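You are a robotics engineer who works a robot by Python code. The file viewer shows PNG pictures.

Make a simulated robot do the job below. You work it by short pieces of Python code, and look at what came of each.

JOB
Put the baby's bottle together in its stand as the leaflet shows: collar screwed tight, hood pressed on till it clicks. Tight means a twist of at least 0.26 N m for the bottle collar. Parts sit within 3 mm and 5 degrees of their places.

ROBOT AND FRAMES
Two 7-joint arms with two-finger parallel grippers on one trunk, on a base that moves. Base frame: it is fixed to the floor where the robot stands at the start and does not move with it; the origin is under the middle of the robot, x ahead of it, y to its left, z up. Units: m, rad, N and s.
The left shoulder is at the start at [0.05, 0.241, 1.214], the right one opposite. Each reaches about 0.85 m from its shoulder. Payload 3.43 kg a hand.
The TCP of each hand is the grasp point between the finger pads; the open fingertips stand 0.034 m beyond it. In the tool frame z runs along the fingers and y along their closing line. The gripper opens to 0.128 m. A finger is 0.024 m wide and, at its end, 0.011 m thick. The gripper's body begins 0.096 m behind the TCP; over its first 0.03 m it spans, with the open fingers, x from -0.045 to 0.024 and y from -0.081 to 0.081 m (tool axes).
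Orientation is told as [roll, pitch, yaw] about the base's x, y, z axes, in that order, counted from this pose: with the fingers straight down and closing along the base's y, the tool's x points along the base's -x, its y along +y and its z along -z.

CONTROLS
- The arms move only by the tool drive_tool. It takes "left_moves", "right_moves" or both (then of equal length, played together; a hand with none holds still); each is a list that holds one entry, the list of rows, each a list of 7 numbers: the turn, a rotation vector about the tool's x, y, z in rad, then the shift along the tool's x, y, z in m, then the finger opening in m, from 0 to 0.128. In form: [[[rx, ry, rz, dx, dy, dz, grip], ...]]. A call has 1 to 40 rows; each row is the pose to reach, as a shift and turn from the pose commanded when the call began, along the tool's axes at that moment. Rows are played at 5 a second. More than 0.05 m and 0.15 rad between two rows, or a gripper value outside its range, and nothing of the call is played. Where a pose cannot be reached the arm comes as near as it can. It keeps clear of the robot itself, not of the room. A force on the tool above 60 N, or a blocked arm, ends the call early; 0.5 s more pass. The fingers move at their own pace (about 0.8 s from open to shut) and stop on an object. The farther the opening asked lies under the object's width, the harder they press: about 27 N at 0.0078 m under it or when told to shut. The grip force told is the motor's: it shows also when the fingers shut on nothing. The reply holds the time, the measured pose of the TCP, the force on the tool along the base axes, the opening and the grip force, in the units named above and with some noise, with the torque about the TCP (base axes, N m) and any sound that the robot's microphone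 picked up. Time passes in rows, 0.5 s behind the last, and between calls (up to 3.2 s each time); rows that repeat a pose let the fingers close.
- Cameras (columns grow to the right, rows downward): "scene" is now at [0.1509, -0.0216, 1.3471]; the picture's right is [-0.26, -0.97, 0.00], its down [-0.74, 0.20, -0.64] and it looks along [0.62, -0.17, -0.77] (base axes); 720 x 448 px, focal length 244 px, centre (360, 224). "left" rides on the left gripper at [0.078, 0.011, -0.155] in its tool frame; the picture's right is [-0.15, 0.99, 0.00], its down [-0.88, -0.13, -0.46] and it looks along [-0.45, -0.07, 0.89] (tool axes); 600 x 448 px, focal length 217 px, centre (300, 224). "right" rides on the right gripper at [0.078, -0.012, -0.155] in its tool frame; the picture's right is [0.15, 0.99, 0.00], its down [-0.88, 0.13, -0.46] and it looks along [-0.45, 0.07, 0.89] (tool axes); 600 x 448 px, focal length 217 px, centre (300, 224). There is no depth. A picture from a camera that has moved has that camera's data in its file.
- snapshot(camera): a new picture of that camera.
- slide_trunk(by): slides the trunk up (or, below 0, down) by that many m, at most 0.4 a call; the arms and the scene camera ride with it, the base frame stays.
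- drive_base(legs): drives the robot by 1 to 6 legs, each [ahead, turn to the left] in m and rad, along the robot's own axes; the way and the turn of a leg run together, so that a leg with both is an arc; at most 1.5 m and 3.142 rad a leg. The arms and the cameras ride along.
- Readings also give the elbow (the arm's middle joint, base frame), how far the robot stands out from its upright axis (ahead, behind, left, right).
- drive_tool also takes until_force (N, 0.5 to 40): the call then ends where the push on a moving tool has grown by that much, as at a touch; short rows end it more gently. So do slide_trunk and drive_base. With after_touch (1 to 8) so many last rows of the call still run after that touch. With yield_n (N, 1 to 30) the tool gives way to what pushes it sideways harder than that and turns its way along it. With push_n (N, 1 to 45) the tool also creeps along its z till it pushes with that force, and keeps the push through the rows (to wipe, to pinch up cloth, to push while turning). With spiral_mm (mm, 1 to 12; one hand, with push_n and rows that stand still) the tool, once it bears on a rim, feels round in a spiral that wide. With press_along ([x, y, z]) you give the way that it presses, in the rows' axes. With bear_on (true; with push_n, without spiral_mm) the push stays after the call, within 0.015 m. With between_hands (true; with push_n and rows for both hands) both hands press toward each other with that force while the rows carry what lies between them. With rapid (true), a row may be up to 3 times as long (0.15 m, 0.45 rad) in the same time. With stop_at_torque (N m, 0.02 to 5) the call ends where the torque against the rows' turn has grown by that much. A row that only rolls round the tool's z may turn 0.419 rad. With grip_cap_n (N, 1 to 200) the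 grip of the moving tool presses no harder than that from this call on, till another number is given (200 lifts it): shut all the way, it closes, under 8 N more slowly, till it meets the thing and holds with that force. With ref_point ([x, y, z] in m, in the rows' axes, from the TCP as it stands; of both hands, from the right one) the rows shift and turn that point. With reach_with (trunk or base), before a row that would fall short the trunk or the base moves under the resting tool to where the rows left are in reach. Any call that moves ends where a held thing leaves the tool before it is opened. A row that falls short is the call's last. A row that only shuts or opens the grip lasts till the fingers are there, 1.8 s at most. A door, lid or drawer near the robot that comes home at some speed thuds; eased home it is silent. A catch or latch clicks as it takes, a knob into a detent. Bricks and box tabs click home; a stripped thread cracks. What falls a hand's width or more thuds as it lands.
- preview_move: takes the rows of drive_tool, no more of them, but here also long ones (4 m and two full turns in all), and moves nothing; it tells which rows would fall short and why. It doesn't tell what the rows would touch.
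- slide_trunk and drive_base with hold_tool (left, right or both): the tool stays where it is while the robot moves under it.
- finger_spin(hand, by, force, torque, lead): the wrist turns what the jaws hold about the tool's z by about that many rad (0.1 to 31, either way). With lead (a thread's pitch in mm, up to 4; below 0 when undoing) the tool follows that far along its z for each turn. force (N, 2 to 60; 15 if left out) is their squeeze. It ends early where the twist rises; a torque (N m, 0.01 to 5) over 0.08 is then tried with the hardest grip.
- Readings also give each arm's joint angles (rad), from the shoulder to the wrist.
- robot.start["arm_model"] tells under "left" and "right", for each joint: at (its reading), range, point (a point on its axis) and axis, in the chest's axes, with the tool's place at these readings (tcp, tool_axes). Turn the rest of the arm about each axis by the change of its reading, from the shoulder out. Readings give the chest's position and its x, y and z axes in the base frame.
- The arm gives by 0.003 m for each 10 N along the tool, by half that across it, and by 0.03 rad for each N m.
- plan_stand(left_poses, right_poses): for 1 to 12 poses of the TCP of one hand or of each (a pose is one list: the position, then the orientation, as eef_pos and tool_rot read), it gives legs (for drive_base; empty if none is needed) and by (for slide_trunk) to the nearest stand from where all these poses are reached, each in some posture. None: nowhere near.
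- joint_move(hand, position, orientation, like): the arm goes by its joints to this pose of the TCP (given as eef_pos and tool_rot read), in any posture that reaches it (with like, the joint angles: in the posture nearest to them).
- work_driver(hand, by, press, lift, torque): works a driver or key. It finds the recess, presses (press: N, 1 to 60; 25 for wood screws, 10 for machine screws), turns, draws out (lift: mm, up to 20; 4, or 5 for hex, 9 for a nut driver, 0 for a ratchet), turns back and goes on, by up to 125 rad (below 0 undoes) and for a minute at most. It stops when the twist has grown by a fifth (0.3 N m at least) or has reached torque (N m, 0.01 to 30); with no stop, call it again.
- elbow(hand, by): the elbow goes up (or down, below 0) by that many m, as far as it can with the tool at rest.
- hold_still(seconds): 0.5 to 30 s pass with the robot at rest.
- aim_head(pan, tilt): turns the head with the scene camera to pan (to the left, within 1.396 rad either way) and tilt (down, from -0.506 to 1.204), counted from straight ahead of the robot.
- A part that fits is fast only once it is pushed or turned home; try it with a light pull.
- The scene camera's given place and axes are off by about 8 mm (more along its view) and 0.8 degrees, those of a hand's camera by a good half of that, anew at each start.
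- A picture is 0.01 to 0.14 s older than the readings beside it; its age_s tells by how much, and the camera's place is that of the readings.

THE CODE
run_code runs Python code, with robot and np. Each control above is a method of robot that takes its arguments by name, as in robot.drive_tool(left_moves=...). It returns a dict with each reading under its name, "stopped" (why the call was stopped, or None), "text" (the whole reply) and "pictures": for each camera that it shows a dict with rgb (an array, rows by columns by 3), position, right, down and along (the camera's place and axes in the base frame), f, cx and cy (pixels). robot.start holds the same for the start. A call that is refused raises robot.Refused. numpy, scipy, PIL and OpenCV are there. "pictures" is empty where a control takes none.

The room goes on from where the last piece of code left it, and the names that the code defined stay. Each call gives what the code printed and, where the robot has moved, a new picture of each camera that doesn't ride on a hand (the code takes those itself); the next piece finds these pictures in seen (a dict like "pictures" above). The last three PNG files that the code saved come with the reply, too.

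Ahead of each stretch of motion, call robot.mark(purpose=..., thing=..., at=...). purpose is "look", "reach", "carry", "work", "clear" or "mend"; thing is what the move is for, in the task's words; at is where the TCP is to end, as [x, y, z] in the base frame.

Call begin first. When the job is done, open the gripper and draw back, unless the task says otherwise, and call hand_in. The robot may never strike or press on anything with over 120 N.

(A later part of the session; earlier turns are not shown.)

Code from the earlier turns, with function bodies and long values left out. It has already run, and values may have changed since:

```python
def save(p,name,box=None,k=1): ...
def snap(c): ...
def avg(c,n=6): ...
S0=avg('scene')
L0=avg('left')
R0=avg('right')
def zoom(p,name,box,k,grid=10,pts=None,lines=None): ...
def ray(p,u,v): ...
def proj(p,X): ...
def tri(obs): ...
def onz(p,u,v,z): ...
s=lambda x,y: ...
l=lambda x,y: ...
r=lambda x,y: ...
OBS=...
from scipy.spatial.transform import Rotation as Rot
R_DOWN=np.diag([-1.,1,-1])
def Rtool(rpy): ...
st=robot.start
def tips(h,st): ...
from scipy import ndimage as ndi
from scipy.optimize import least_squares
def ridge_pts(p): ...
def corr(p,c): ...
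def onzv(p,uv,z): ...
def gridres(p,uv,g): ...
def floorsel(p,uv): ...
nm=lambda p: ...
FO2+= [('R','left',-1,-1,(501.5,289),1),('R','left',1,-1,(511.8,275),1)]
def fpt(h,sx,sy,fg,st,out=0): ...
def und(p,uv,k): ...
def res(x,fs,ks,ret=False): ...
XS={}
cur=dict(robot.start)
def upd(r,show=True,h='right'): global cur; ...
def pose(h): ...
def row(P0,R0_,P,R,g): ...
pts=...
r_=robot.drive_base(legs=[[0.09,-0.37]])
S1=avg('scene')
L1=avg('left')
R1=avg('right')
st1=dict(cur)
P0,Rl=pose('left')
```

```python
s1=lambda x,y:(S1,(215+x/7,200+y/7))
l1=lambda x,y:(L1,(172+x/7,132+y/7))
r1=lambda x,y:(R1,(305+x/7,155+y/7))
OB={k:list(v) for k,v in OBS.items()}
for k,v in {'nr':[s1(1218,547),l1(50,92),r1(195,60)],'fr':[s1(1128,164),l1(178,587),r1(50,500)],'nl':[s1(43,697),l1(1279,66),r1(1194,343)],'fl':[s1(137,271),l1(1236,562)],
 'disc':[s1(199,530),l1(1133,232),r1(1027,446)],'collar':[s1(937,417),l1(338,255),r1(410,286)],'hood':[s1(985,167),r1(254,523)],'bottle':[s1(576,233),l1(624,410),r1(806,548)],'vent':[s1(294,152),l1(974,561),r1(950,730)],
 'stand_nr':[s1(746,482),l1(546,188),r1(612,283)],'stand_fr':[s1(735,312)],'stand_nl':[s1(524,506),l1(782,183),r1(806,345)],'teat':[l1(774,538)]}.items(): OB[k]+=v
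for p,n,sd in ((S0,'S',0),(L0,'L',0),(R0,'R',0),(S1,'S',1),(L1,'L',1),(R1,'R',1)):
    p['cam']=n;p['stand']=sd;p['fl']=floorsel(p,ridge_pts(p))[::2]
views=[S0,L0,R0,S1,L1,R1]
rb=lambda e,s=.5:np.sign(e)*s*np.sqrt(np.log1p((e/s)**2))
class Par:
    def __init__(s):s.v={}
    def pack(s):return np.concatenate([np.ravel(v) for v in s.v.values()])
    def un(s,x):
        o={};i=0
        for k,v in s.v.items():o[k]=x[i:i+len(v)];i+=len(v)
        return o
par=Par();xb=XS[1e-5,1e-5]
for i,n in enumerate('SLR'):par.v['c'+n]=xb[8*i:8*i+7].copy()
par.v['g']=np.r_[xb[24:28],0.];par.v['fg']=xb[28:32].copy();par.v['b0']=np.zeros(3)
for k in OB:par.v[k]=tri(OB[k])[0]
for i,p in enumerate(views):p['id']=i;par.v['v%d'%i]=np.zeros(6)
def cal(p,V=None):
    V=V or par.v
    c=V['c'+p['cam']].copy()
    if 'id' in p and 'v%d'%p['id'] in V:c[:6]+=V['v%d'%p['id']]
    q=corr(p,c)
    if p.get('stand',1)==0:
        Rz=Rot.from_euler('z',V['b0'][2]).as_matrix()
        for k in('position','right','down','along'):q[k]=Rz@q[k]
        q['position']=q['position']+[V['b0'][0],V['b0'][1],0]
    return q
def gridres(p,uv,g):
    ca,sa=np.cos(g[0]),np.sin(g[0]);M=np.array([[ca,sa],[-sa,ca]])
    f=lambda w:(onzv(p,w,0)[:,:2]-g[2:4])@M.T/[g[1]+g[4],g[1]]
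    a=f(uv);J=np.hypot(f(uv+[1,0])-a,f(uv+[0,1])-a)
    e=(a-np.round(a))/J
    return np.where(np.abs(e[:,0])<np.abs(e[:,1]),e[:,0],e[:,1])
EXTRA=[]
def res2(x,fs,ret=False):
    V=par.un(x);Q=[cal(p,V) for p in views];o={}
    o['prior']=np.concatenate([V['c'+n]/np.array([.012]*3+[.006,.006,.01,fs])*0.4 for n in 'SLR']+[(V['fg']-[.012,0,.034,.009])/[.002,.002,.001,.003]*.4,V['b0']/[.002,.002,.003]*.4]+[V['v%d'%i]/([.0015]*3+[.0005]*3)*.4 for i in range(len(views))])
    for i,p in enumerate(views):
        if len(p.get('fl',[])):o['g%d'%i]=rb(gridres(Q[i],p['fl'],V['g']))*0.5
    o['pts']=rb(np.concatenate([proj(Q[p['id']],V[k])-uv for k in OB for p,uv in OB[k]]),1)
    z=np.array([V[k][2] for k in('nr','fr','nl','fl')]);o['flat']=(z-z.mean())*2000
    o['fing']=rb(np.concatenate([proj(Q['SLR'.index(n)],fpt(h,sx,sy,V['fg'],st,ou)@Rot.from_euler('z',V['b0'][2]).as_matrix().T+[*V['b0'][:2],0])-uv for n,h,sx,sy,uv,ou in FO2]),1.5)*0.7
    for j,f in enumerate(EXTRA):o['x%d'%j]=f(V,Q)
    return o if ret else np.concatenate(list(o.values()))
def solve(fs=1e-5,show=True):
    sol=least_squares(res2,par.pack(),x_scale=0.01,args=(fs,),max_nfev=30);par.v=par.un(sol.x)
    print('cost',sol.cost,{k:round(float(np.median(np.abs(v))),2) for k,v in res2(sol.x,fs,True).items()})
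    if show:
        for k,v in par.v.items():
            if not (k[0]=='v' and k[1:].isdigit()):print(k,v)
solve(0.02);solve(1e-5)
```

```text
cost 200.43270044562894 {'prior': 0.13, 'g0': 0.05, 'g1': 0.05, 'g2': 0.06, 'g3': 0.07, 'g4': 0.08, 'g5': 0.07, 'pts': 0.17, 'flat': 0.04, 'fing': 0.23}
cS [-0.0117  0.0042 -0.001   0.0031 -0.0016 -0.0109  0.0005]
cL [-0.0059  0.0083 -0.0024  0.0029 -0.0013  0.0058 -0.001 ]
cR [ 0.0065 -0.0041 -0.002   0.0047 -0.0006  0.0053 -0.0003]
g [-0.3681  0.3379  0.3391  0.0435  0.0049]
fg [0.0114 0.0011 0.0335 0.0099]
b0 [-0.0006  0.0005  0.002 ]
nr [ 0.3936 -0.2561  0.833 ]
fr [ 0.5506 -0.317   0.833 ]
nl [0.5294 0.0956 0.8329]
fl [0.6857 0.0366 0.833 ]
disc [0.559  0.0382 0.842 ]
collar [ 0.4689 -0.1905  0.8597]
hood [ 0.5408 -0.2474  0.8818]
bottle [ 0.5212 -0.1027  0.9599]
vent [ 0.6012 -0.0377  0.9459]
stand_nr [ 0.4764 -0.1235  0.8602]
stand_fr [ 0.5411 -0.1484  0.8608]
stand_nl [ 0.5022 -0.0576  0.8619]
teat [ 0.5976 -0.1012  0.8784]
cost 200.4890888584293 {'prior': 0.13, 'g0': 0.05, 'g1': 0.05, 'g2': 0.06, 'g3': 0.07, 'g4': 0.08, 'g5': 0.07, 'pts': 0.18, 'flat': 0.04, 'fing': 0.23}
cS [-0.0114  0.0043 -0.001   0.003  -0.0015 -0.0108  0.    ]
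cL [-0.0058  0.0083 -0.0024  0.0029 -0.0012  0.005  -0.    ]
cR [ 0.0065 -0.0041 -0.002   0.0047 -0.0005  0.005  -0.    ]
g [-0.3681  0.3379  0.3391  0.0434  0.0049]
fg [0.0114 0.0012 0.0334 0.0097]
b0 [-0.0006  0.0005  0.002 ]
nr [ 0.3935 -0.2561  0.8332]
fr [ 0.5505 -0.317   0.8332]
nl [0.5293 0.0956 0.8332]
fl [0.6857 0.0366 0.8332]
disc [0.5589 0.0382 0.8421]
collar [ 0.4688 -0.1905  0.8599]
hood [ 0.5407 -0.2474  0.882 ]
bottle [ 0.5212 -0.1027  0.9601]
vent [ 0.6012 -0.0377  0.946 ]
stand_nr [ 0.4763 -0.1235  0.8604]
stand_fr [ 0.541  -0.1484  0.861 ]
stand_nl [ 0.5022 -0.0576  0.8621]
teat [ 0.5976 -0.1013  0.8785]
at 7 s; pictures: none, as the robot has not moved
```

```python
CMD={h:[*pose(h),0.128] for h in('left','right')}
def path_rows(h,way,R=None,g=None,v=0.16,blend=0.04,nmin=3,gspan=(0,1),rspan=(0,1),yaw_by=None,start=None):
    P0,R0_,g0=start or CMD[h]
    W=[np.array(P0,float)]+[np.array(w,float) for w in way]
    pl=[W[0]]
    for i in range(1,len(W)-1):
        a,b,c=W[i-1],W[i],W[i+1];la,lc=np.linalg.norm(a-b),np.linalg.norm(c-b)
        bl=blend[i-1] if np.ndim(blend) else blend
        pa=b+(a-b)/la*min(bl,la*(1 if i==1 else .5));pc=b+(c-b)/lc*min(bl,lc*(1 if i==len(W)-2 else .5))
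        pl+=[(1-t)**2*pa+2*t*(1-t)*b+t*t*pc for t in np.linspace(0,1,12)]
    pl=np.array(pl+[W[-1]]);sl=np.r_[0,np.cumsum(np.linalg.norm(np.diff(pl,axis=0),axis=1)+1e-9)]
    R=R0_ if R is None else R;g=g0 if g is None else g
    rv=Rot.from_matrix(R0_.T@R).as_rotvec()
    n=int(max(nmin,np.ceil(sl[-1]*1.5/(v*.2)),np.ceil(np.linalg.norm(rv)*1.5/.14/(rspan[1]-rspan[0]))));n=min(n,40)
    rows=[]
    for t in np.arange(1,n+1)/n:
        s_=t*t*(3-2*t);P=np.array([np.interp(s_*sl[-1],sl,pl[:,j]) for j in range(3)])
        sr=np.clip((s_-rspan[0])/(rspan[1]-rspan[0]),0,1);sg=np.clip((s_-gspan[0])/(gspan[1]-gspan[0]),0,1)
        rows.append(list(map(float,[*(rv*sr),*(R0_.T@(P-P0)),g0+(g-g0)*sg])))
    return rows,[W[-1],R,g]
def go(h,way,R=None,g=None,kw={},**k):
    rows,end=path_rows(h,way,R,g,**k)
    r=robot.drive_tool(**{h+'_moves':[rows]},**kw);upd(r,h=h)
    CMD[h]=end if not r['stopped'] else [*pose(h),end[2]]
    return r
def grip(h,g,n=1,**kw):
    r=robot.drive_tool(**{h+'_moves':[[[0,0,0,0,0,0,g]]*n]},**kw);upd(r,h=h);CMD[h][2]=g;return r
def addview(c,n=6):
    p=avg(c,n);p['cam']=c[0].upper();p['stand']=1;return p
RY=Rtool([0,0,-0.25])
robot.mark(purpose='reach',thing='vent insert of the bottle',at=[0.6012,-0.0377,0.972])
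go('left',[[0.6012,-0.0377,1.04],[0.6012,-0.0377,0.995]],RY,0.06,v=0.2)
L2=addview('left');S2=addview('scene');R2=addview('right')
save(L2,'a.png',None,2);zoom(L2,'b.png',(200,70,350,240),6);zoom(S2,'c.png',(215,170,345,290),8)
```

```text
stopped: None t 8.7
  eef_pos [0.6003, -0.0398, 0.9929];  tool_rot [-0.001, 0.004, -0.249];  force [-1.3, 0.4, 1.0];  torque [-0.02, 0.01, 0.02];  grip_width 0.0597;  finger_force 0.1;  joint angles [1.655, 0.382, -1.655, 1.353, -1.48, 1.536, -2.176];
{"left joints allow a turn about the tool's z of": [0.698, -5.236], 'stops so far': 1}
at 9 s; pictures: scene, a.png, b.png, c.png
```

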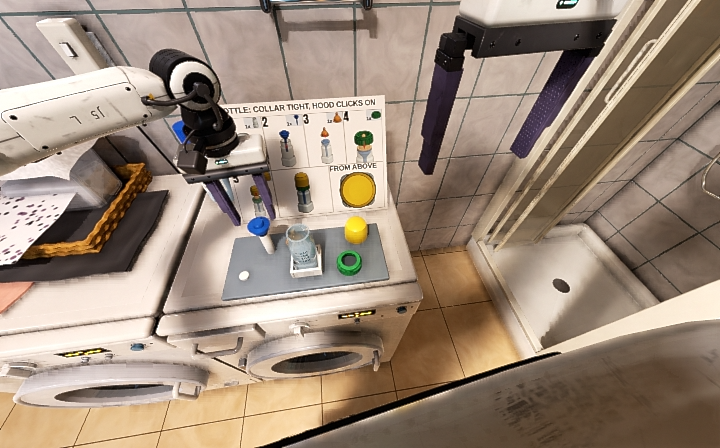

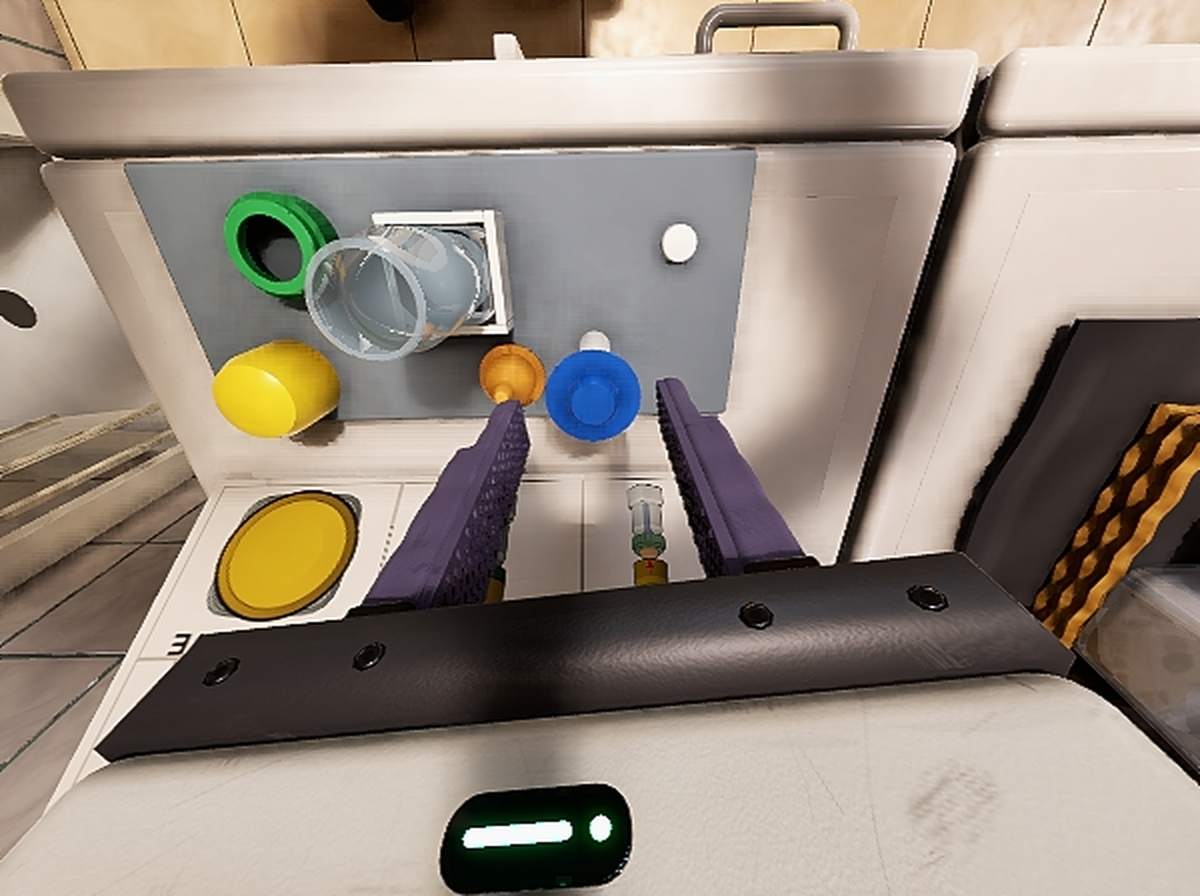

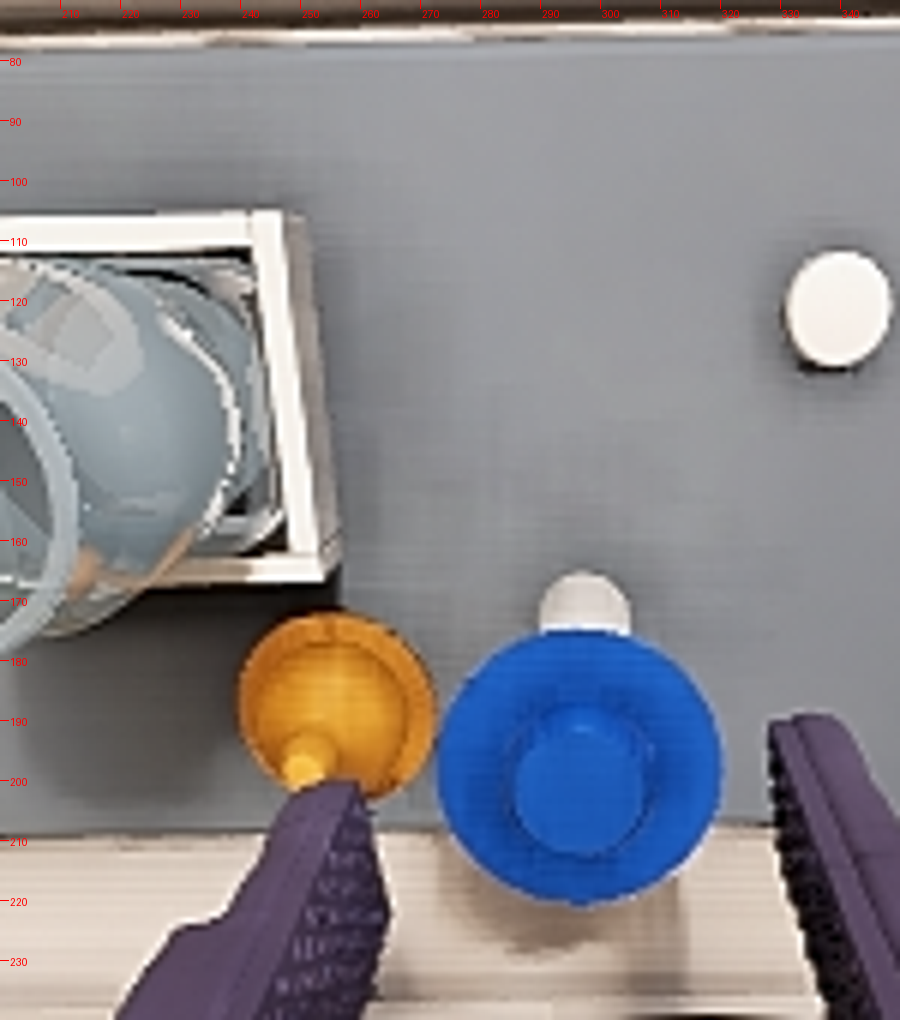

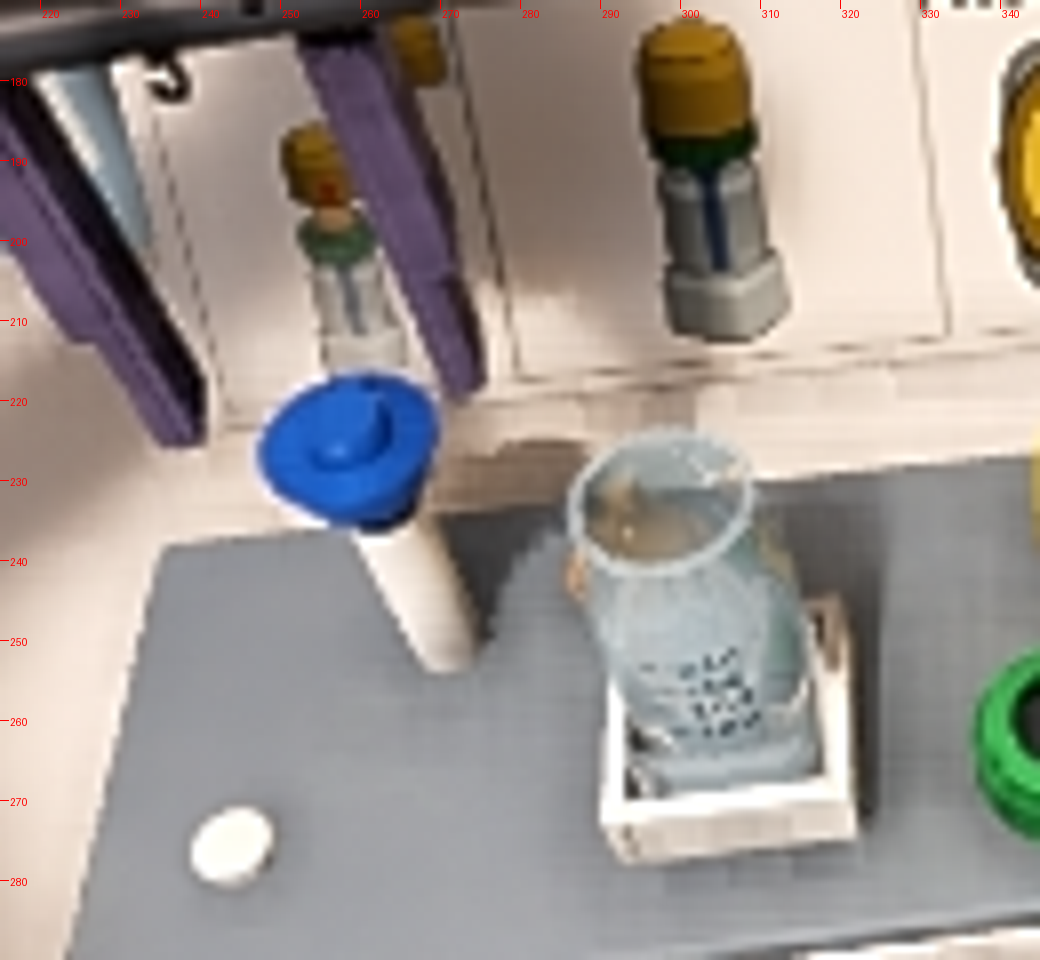

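```python
def reg(p):
    p['id']=len(views);views.append(p);par.v['v%d'%p['id']]=np.zeros(6)
reg(L2)
l2=lambda x,y:(L2,(200+x/6,70+y/6))
for k,v in {'nr':(L2,(62,82.3)),'nl':(L2,(378.2,75.2)),'fl':(L2,(363.2,206.3)),'disc':l2(838,308),'vent':l2(579,793),'stand_nl':l2(281,211),'teat':l2(304,772)}.items():OB[k].append(v)
solve(show=False)
def circ(c,n=72):
    a=np.arange(n)*2*np.pi/n
    return np.stack([c[0]+c[3]*np.cos(a),c[1]+c[3]*np.sin(a),np.full(n,c[2])],1)
def edges(p,c,w=1.5,n=72,thr=8,q=None):
    q=q or cal(p);uv=proj(q,circ(c,n));t=np.roll(uv,-1,0)-np.roll(uv,1,0);nr=np.stack([t[:,1],-t[:,0]],1);nr/=np.linalg.norm(nr,axis=1)[:,None]
    ss=np.arange(-w-.5,w+.51,.1);P=uv[:,None]+nr[:,None]*ss[None,:,None]
    if 'spl' not in p:p['spl']=[ndi.spline_filter(ndi.gaussian_filter(np.asarray(p['rgb'],float)[...,k],0.5)) for k in range(3)]
    I=np.stack([ndi.map_coordinates(p['spl'][k],[P[...,1]-.5,P[...,0]-.5],order=3,prefilter=False) for k in range(3)],-1)
    G=np.linalg.norm(I[:,10:]-I[:,:-10],axis=-1);j=G.argmax(1);ok=(j>0)&(j<G.shape[1]-1)&(G.max(1)>thr)
    return (uv+nr*ss[j+5][:,None])[ok]
def cres(q,uv,c):
    f=lambda w:np.linalg.norm(onzv(q,w,c[2])[:,:2]-c[:2],axis=1)
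    a=f(uv);return (a-c[3])/(np.hypot(f(uv+[.1,0])-a,f(uv+[0,.1])-a)*10)
def fitc(c,vs,ws=(2.5,1.5,1.0),fix=None):
    c=np.array(c,float);Q=[cal(p) for p in vs];c0=c.copy()
    for w in ws:
        E=[edges(p,c,w,q=q) for p,q in zip(vs,Q)]
        wt=np.ones(4)*20.
        if fix: wt[list(fix)]=1e5
        c=least_squares(lambda c:np.concatenate([rb(cres(q,e,c),.4) for q,e in zip(Q,E) if len(e)]+[(c-c0)*wt]),c,x_scale=.001).x
    return c,E,[(len(e),round(float(np.median(np.abs(cres(q,e,c)))),2)) for q,e in zip(Q,E) if len(e)]
CI={'b_out':([.5212,-.1027,.960,.023],[S0,R0,S1,L1,R1,L2]),'b_in':([.5212,-.1027,.960,.0195],[S0,R0,S1,L1,R1,L2]),
'v_fl':([.6012,-.0377,.936,.0228],[S0,R0,L0,S1,L1,R1,L2]),'v_kn':([.6012,-.0377,.946,.01],[S1,L1,R1,L2]),
'c_hole':([.4688,-.1905,.860,.018],[S0,R0,L0,S1,L1,R1,L2]),'h_top':([.5407,-.2474,.882,.024],[S0,R0,L0,S1,R1,L2]),'t_fl':([.5976,-.1013,.836,.0225],[L0,R0,L1,L2]),'d_top':([.5589,.0382,.842,.012],[S0,L0,S1,L1,R1,L2])}
CF={}
for k,(c,vs) in CI.items():
    CF[k]=fitc(c,vs);print(k,CF[k][0],CF[k][2])
def ov(p,name,box,k,cs): zoom(p,name,box,k,pts=np.concatenate([proj(cal(p),circ(c,48)) for c in cs]))
cs=[v[0] for v in CF.values()]
ov(L2,'a.png',(100,85,330,230),6,cs);ov(S1,'b.png',(235,205,375,290),9,cs);print(par.v['cL'],par.v['v6'])
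```

```text
cost 200.99751618381464 {'prior': 0.12, 'g0': 0.06, 'g1': 0.05, 'g2': 0.06, 'g3': 0.07, 'g4': 0.08, 'g5': 0.07, 'pts': 0.18, 'flat': 0.05, 'fing': 0.23}
b_out [ 0.5236 -0.1043  0.9602  0.0221] [(66, 0.2), (67, 0.33), (42, 0.36), (64, 0.24), (54, 0.4), (41, 0.42)]
b_in [ 0.5214 -0.1032  0.9615  0.0203] [(62, 0.29), (55, 0.2), (70, 0.28), (66, 0.14), (60, 0.3), (71, 0.14)]
v_fl [ 0.6003 -0.0374  0.9396  0.0238] [(68, 0.19), (62, 0.14), (65, 0.26), (66, 0.22), (72, 0.12), (57, 0.29), (71, 0.13)]
v_kn [ 0.5996 -0.037   0.9498  0.0107] [(49, 0.22), (69, 0.2), (50, 0.2), (63, 0.39)]
c_hole [ 0.4693 -0.1904  0.8601  0.0182] [(70, 0.1), (72, 0.3), (72, 0.1), (72, 0.2), (72, 0.1), (72, 0.2), (72, 0.1)]
h_top [ 0.5413 -0.2477  0.882   0.0251] [(68, 0.11), (62, 0.2), (69, 0.11), (69, 0.21), (61, 0.29), (68, 0.1)]
t_fl [ 0.5981 -0.101   0.8401  0.0239] [(60, 0.17), (46, 0.41), (70, 0.1), (63, 0.21)]
d_top [0.5594 0.0378 0.842  0.0109] [(72, 0.1), (72, 0.2), (72, 0.2), (72, 0.1), (72, 0.2), (72, 0.2)]
[-0.0058  0.0083 -0.0024  0.0028 -0.0013  0.0053 -0.    ] [ 0.0006  0.0003 -0.0004  0.     -0.0003  0.0002]
at 9 s; pictures: a.png, b.png
```

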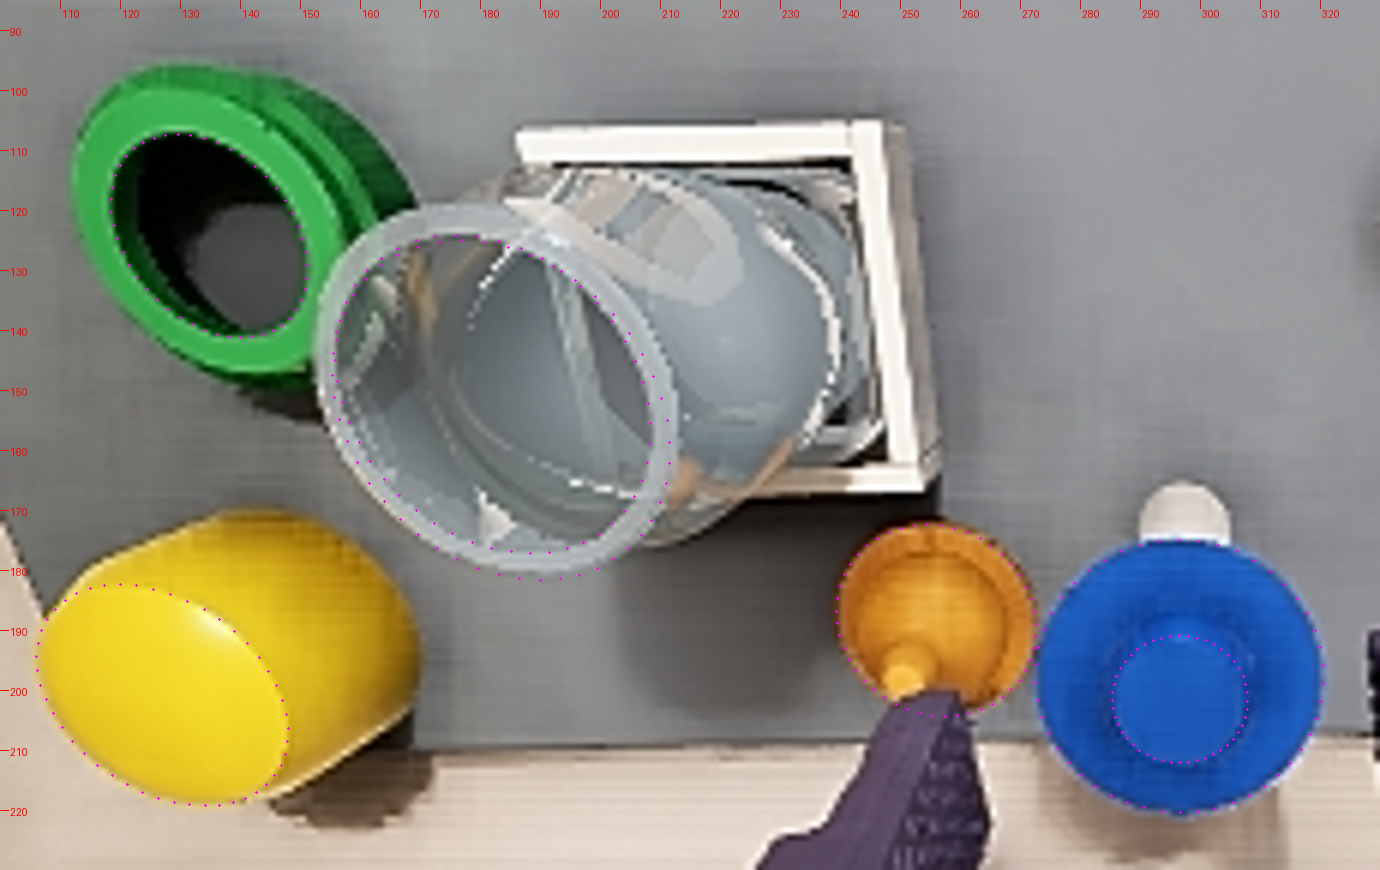

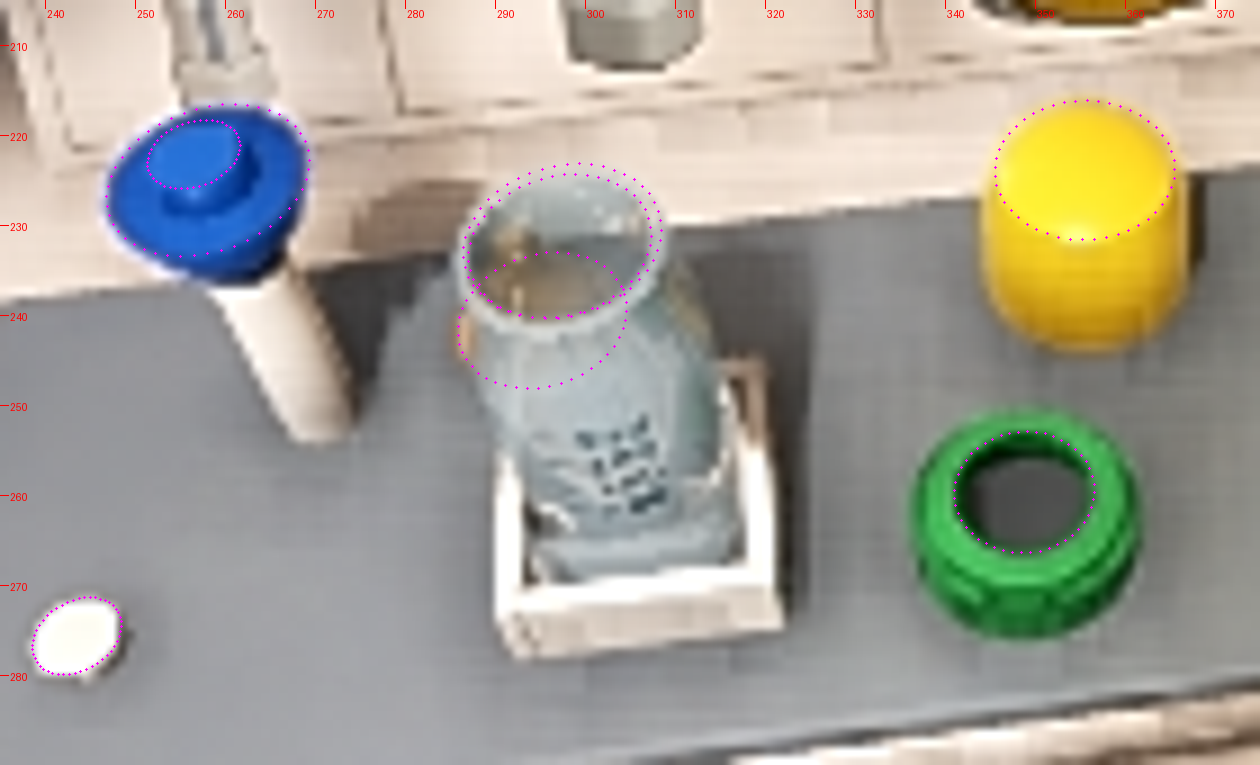

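```python
def camR(p):
    U,_,Vt=np.linalg.svd(np.stack([p['right'],p['down'],p['along']],1));return U@Vt
MT=[]
for p,s_ in ((L0,st),(L1,st1),(L2,cur)):
    P=np.array(s_['left_eef_pos']);R=Rtool(s_['left_tool_rot']);MT.append(np.r_[R.T@(p['position']-P),Rot.from_matrix(R.T@camR(p)).as_rotvec()]);print(MT[-1])
def sync(h): CMD[h]=[*pose(h),CMD[h][2]]
sync('left')
go('left',[[0.6002,-0.0373,0.9752]],RY,0.036,v=0.04,kw=dict(until_force=4))
if not cur['stopped']:
    grip('left',0.0,n=2,grip_cap_n=14)
L3=addview('left');S3=addview('scene');R3=addview('right');st3=dict(cur)
zoom(L3,'a.png',(240,150,360,260),8);zoom(S3,'b.png',(225,190,315,270),10);zoom(R3,'c.png',(400,215,490,295),10)
```

```text
[ 0.0782  0.0112 -0.1553 -0.3503 -0.4042  1.6818]
[ 0.078   0.0102 -0.1563 -0.3476 -0.4047  1.6818]
[ 0.0779  0.0125 -0.1554 -0.3496 -0.4054  1.6811]
stopped: None t 10.0
  eef_pos [0.6022, -0.0356, 0.9767];  tool_rot [-0.001, 0.004, -0.249];  force [-0.4, 0.5, -0.5];  torque [0.01, 0.03, 0.02];  grip_width 0.036;  finger_force 0.1;  joint angles [1.628, 0.393, -1.667, 1.363, -1.499, 1.51, -2.176];
{"left joints allow a turn about the tool's z of": [0.698, -5.236], 'stops so far': 1}
stopped: None t 11.3
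  eef_pos [0.6006, -0.0362, 0.9779];  tool_rot [-0.003, 0.001, -0.249];  force [0.3, -0.5, 0.4];  torque [-0.08, 0.02, -0.01];  grip_width 0.023;  finger_force 12.6;  joint angles [1.63, 0.393, -1.665, 1.367, -1.499, 1.51, -2.176];
{'left_mean force': [-0.21, -0.95, 0.54], 'right_mean force': [-0.06, -0.03, -0.05], "left joints allow a turn about the tool's z of": [0.698, -5.236], 'stops so far': 1}
at 11 s; pictures: scene, a.png, b.png, c.png
```

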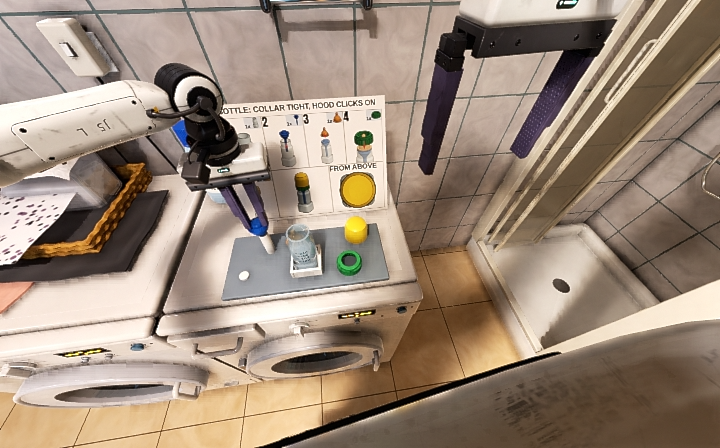

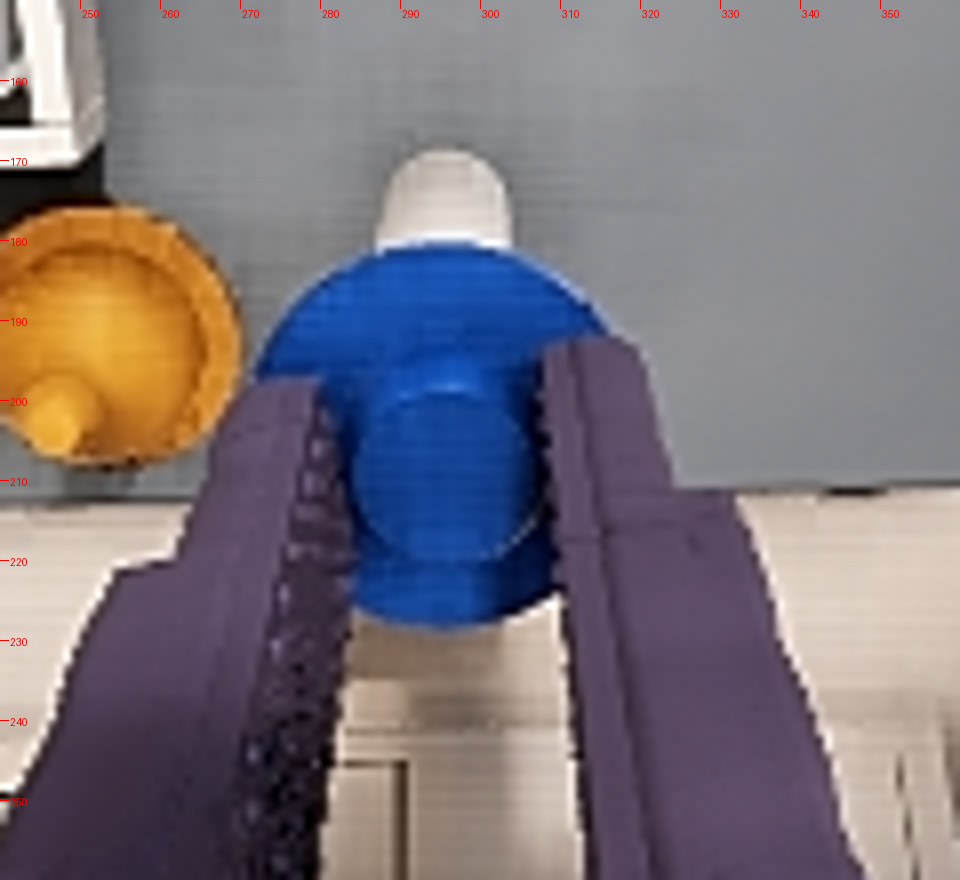

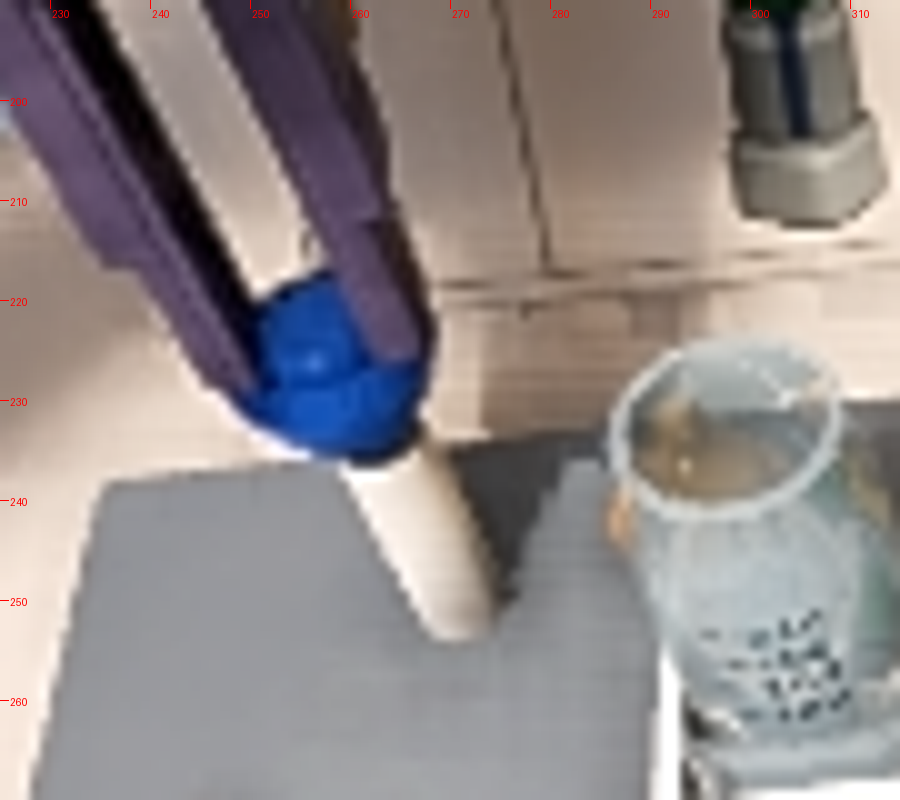

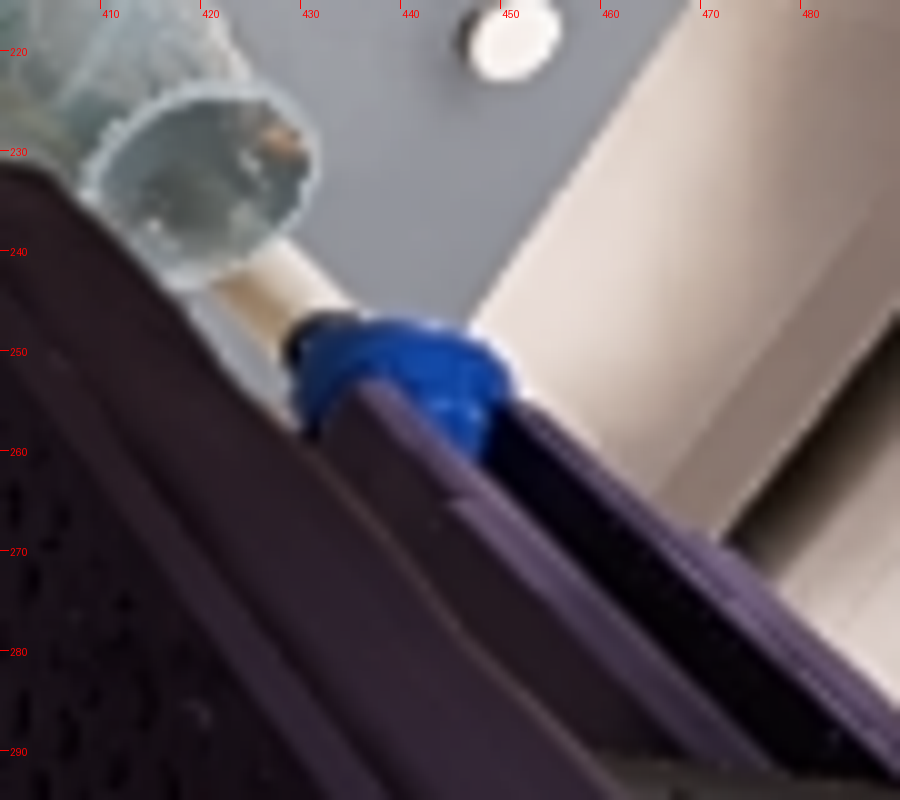

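```python
MNT={'left':(np.array([0.078,0.0114,-0.1553]),Rot.from_rotvec(np.mean(MT,0)[3:]).as_matrix())}
mr=[]
for p,s_ in ((R0,st),(R1,st1),(R3,st3)):
    P=np.array(s_['right_eef_pos']);R=Rtool(s_['right_tool_rot']);mr.append(np.r_[R.T@(p['position']-P),Rot.from_matrix(R.T@camR(p)).as_rotvec()])
print(np.array(mr))
MNT['right']=(np.array([0.078,-0.0115,-0.1553]),Rot.from_rotvec(np.mean(mr,0)[3:]).as_matrix())
def tcp_of(p,h):
    t,M=MNT[h];R=camR(p)@M.T;return p['position']-R@t,R
def pose(h): return tcp_of(snap(h),h)
def rpy(R): return Rot.from_matrix(R@R_DOWN).as_euler('xyz')
def where(h):
    P,R=pose(h);print('TCP',P,rpy(R),'cmd',CMD[h][0]);return P,R
Pg,Rg=where('left')
c,_,e=fitc(CF['v_fl'][0],[L3],fix=[2,3]);print(c,e)
voff=Rg.T@(c[:3]-Pg);print('vent in hand',voff)
B=np.array([0.5214,-0.1032,0.961])
sync('left')
tgt=B-RY@voff
robot.mark(purpose='carry',thing='vent insert of the bottle',at=[*tgt[:2],tgt[2]+0.002])
go('left',[Pg+[0,0,0.155],[tgt[0],tgt[1],Pg[2]+0.155],[tgt[0],tgt[1],Pg[2]+0.135]],RY,v=0.14,blend=[0.035,0.02],rspan=(.4,1))
where('left')
L4=addview('left');S4=addview('scene');R4=addview('right')
zoom(L4,'a.png',(230,130,370,260),7);zoom(S4,'b.png',(225,130,345,290),7)
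```

```text
[[ 0.0778 -0.0113 -0.1552 -0.3892 -0.3365  1.3945]
 [ 0.0763 -0.0111 -0.1552 -0.3923 -0.335   1.3954]
 [ 0.0764 -0.011  -0.1552 -0.3925 -0.3357  1.3959]]
TCP [ 0.6003 -0.0365  0.978 ] [-0.0032 -0.0005 -0.2509] cmd [ 0.6002 -0.0373  0.9752]
[ 0.6011 -0.0369  0.9396  0.0238] [(48, 0.28)]
vent in hand [-0.0009 -0.      0.0384]
stopped: None t 14.6
  eef_pos [0.5224, -0.1022, 1.1111];  tool_rot [0.001, 0.0, -0.25];  force [-0.8, -0.8, -0.6];  torque [-0.03, -0.02, 0.03];  grip_width 0.023;  finger_force 12.8;  joint angles [1.864, 0.225, -1.546, 1.401, -1.302, 1.705, -1.946];
{"left joints allow a turn about the tool's z of": [1.047, -5.411], 'stops so far': 1}
TCP [ 0.5212 -0.1022  1.1118] [-0.0009  0.0007 -0.2504] cmd [ 0.5206 -0.103   1.113 ]
at 15 s; pictures: scene, a.png, b.png
```

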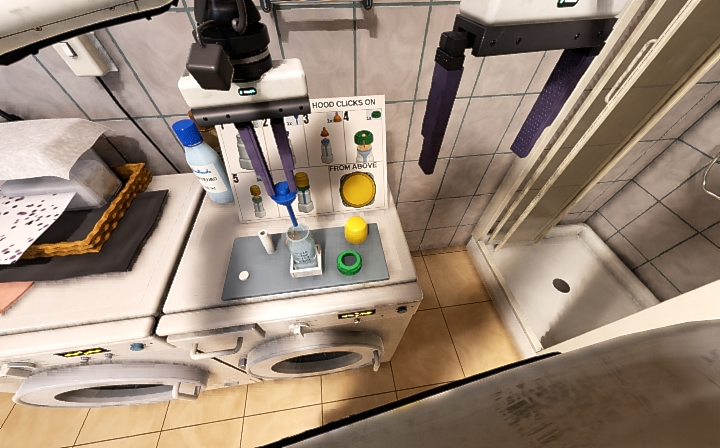

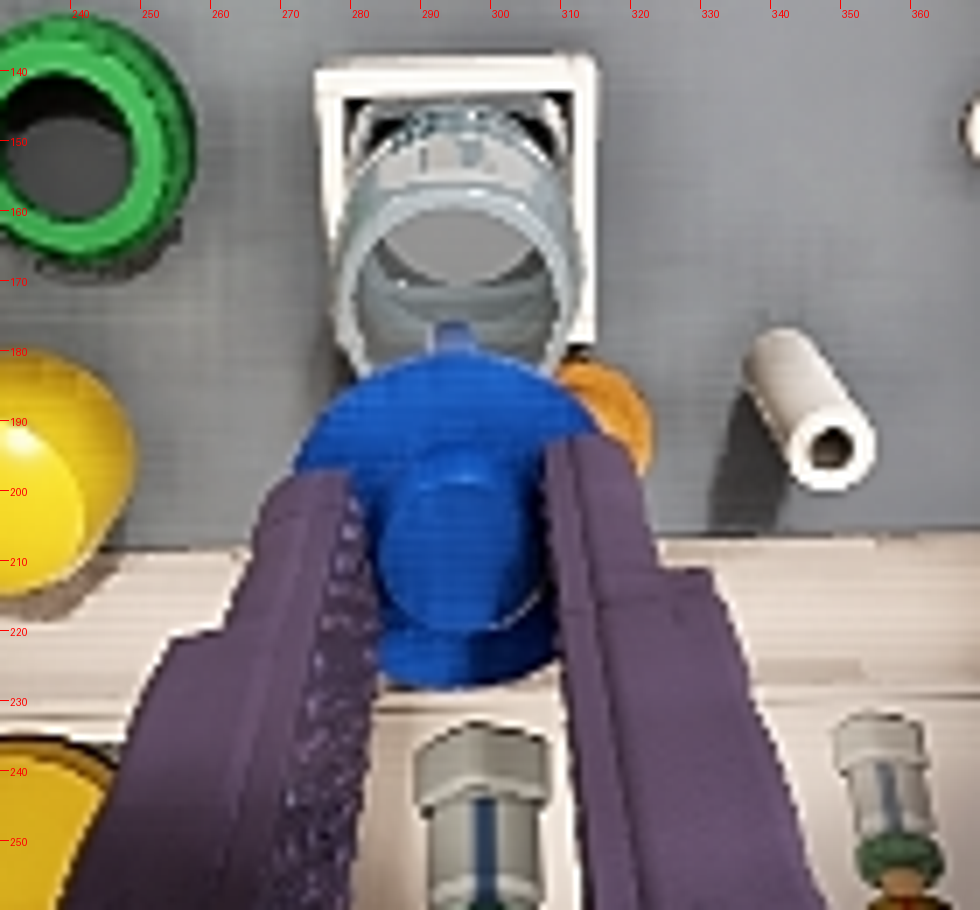

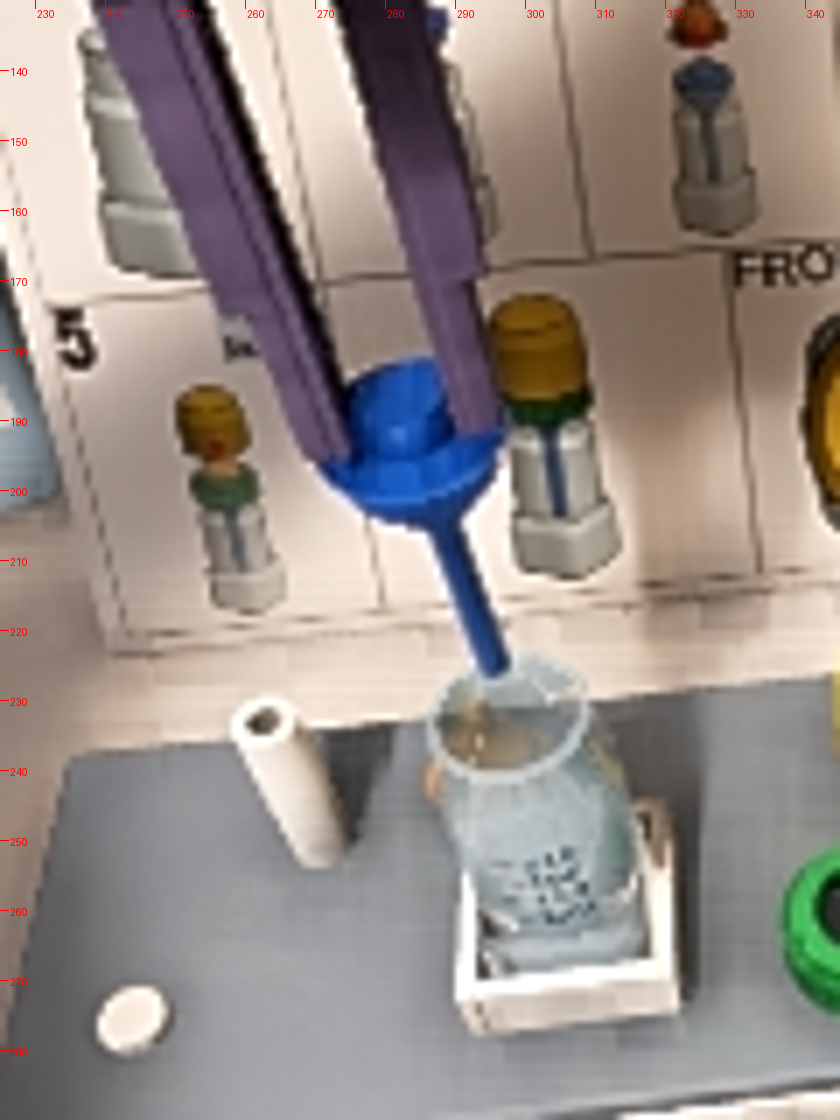

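```python
P,R=where('left')
cb,_,e=fitc(CF['b_in'][0],[L4],fix=[2,3],ws=(1.5,1));print('bottle',cb,e)
cv,_,e=fitc([*(P+R@voff),.0238],[L4],fix=[2,3]);print('vent',cv,e)
print('tip',tri([(cal(L4),(294.6,178)),(cal(S4),(295.6,225.2))]))
voff=R.T@(cv[:3]-P);print(voff)
if np.linalg.norm(cb[:2]-B[:2])<0.002:
    B[:2]=(B[:2]+cb[:2])/2
    tgt=B-RY@voff
    sync('left')
    go('left',[[tgt[0],tgt[1],tgt[2]+0.016]],RY,v=0.12)
    where('left');sync('left')
    go('left',[[tgt[0],tgt[1],tgt[2]-0.002]],RY,v=0.018,kw=dict(until_force=2.5))
    where('left')
L5=addview('left');S5=addview('scene');R5=addview('right')
zoom(L5,'a.png',(230,130,370,260),7);zoom(S5,'b.png',(255,195,345,290),9);zoom(R5,'c.png',(370,185,460,275),9)
```

```text
TCP [ 0.5212 -0.1022  1.1118] [-0.0009  0.0007 -0.2504] cmd [ 0.5206 -0.103   1.113 ]
bottle [ 0.5206 -0.1041  0.9615  0.0203] [(64, 0.15)]
vent [ 0.5221 -0.1023  1.0733  0.0238] [(47, 0.32)]
tip (array([ 0.5191, -0.104 ,  0.9854]), [[-0.2, 0.1], [-0.2, 0.1]])
[-0.0009  0.0001  0.0384]
stopped: None t 16.3
  eef_pos [0.5207, -0.1038, 1.0153];  tool_rot [0.001, 0.0, -0.25];  force [-0.5, -0.6, 0.4];  torque [-0.03, -0.01, 0.02];  grip_width 0.023;  finger_force 12.9;  joint angles [1.723, 0.244, -1.656, 1.491, -1.419, 1.534, -1.906];
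{"left joints allow a turn about the tool's z of": [1.047, -5.236], 'stops so far': 1}
TCP [ 0.5219 -0.1043  1.0172] [ 0.0017  0.0002 -0.2517] cmd [ 0.5201 -0.1036  1.0154]
stopped: stopped in row 7 (left hand): the force on the tool changed by as much as was asked; the commanded pose now lies on the row's line, as far along as the tool got t 18.2
  eef_pos [0.5202, -0.104, 1.003];  tool_rot [0.001, 0.0, -0.25];  force [0.0, -0.2, -0.3];  torque [0.01, 0.0, 0.0];  grip_width 0.023;  finger_force 12.8;  joint angles [1.702, 0.246, -1.669, 1.504, -1.44, 1.513, -1.895];
{"left joints allow a turn about the tool's z of": [1.047, -5.236], 'stops so far': 1, 'stopped in row 7 (left hand)': "the force on the tool changed by as much as was asked; the commanded pose now lies on the row's line, as far along as the tool got"}
TCP [ 0.5182 -0.1043  1.0012] [-0.001   0.     -0.2505] cmd [ 0.5182 -0.1043  1.0012]
at 18 s; pictures: scene, a.png, b.png, c.png
```

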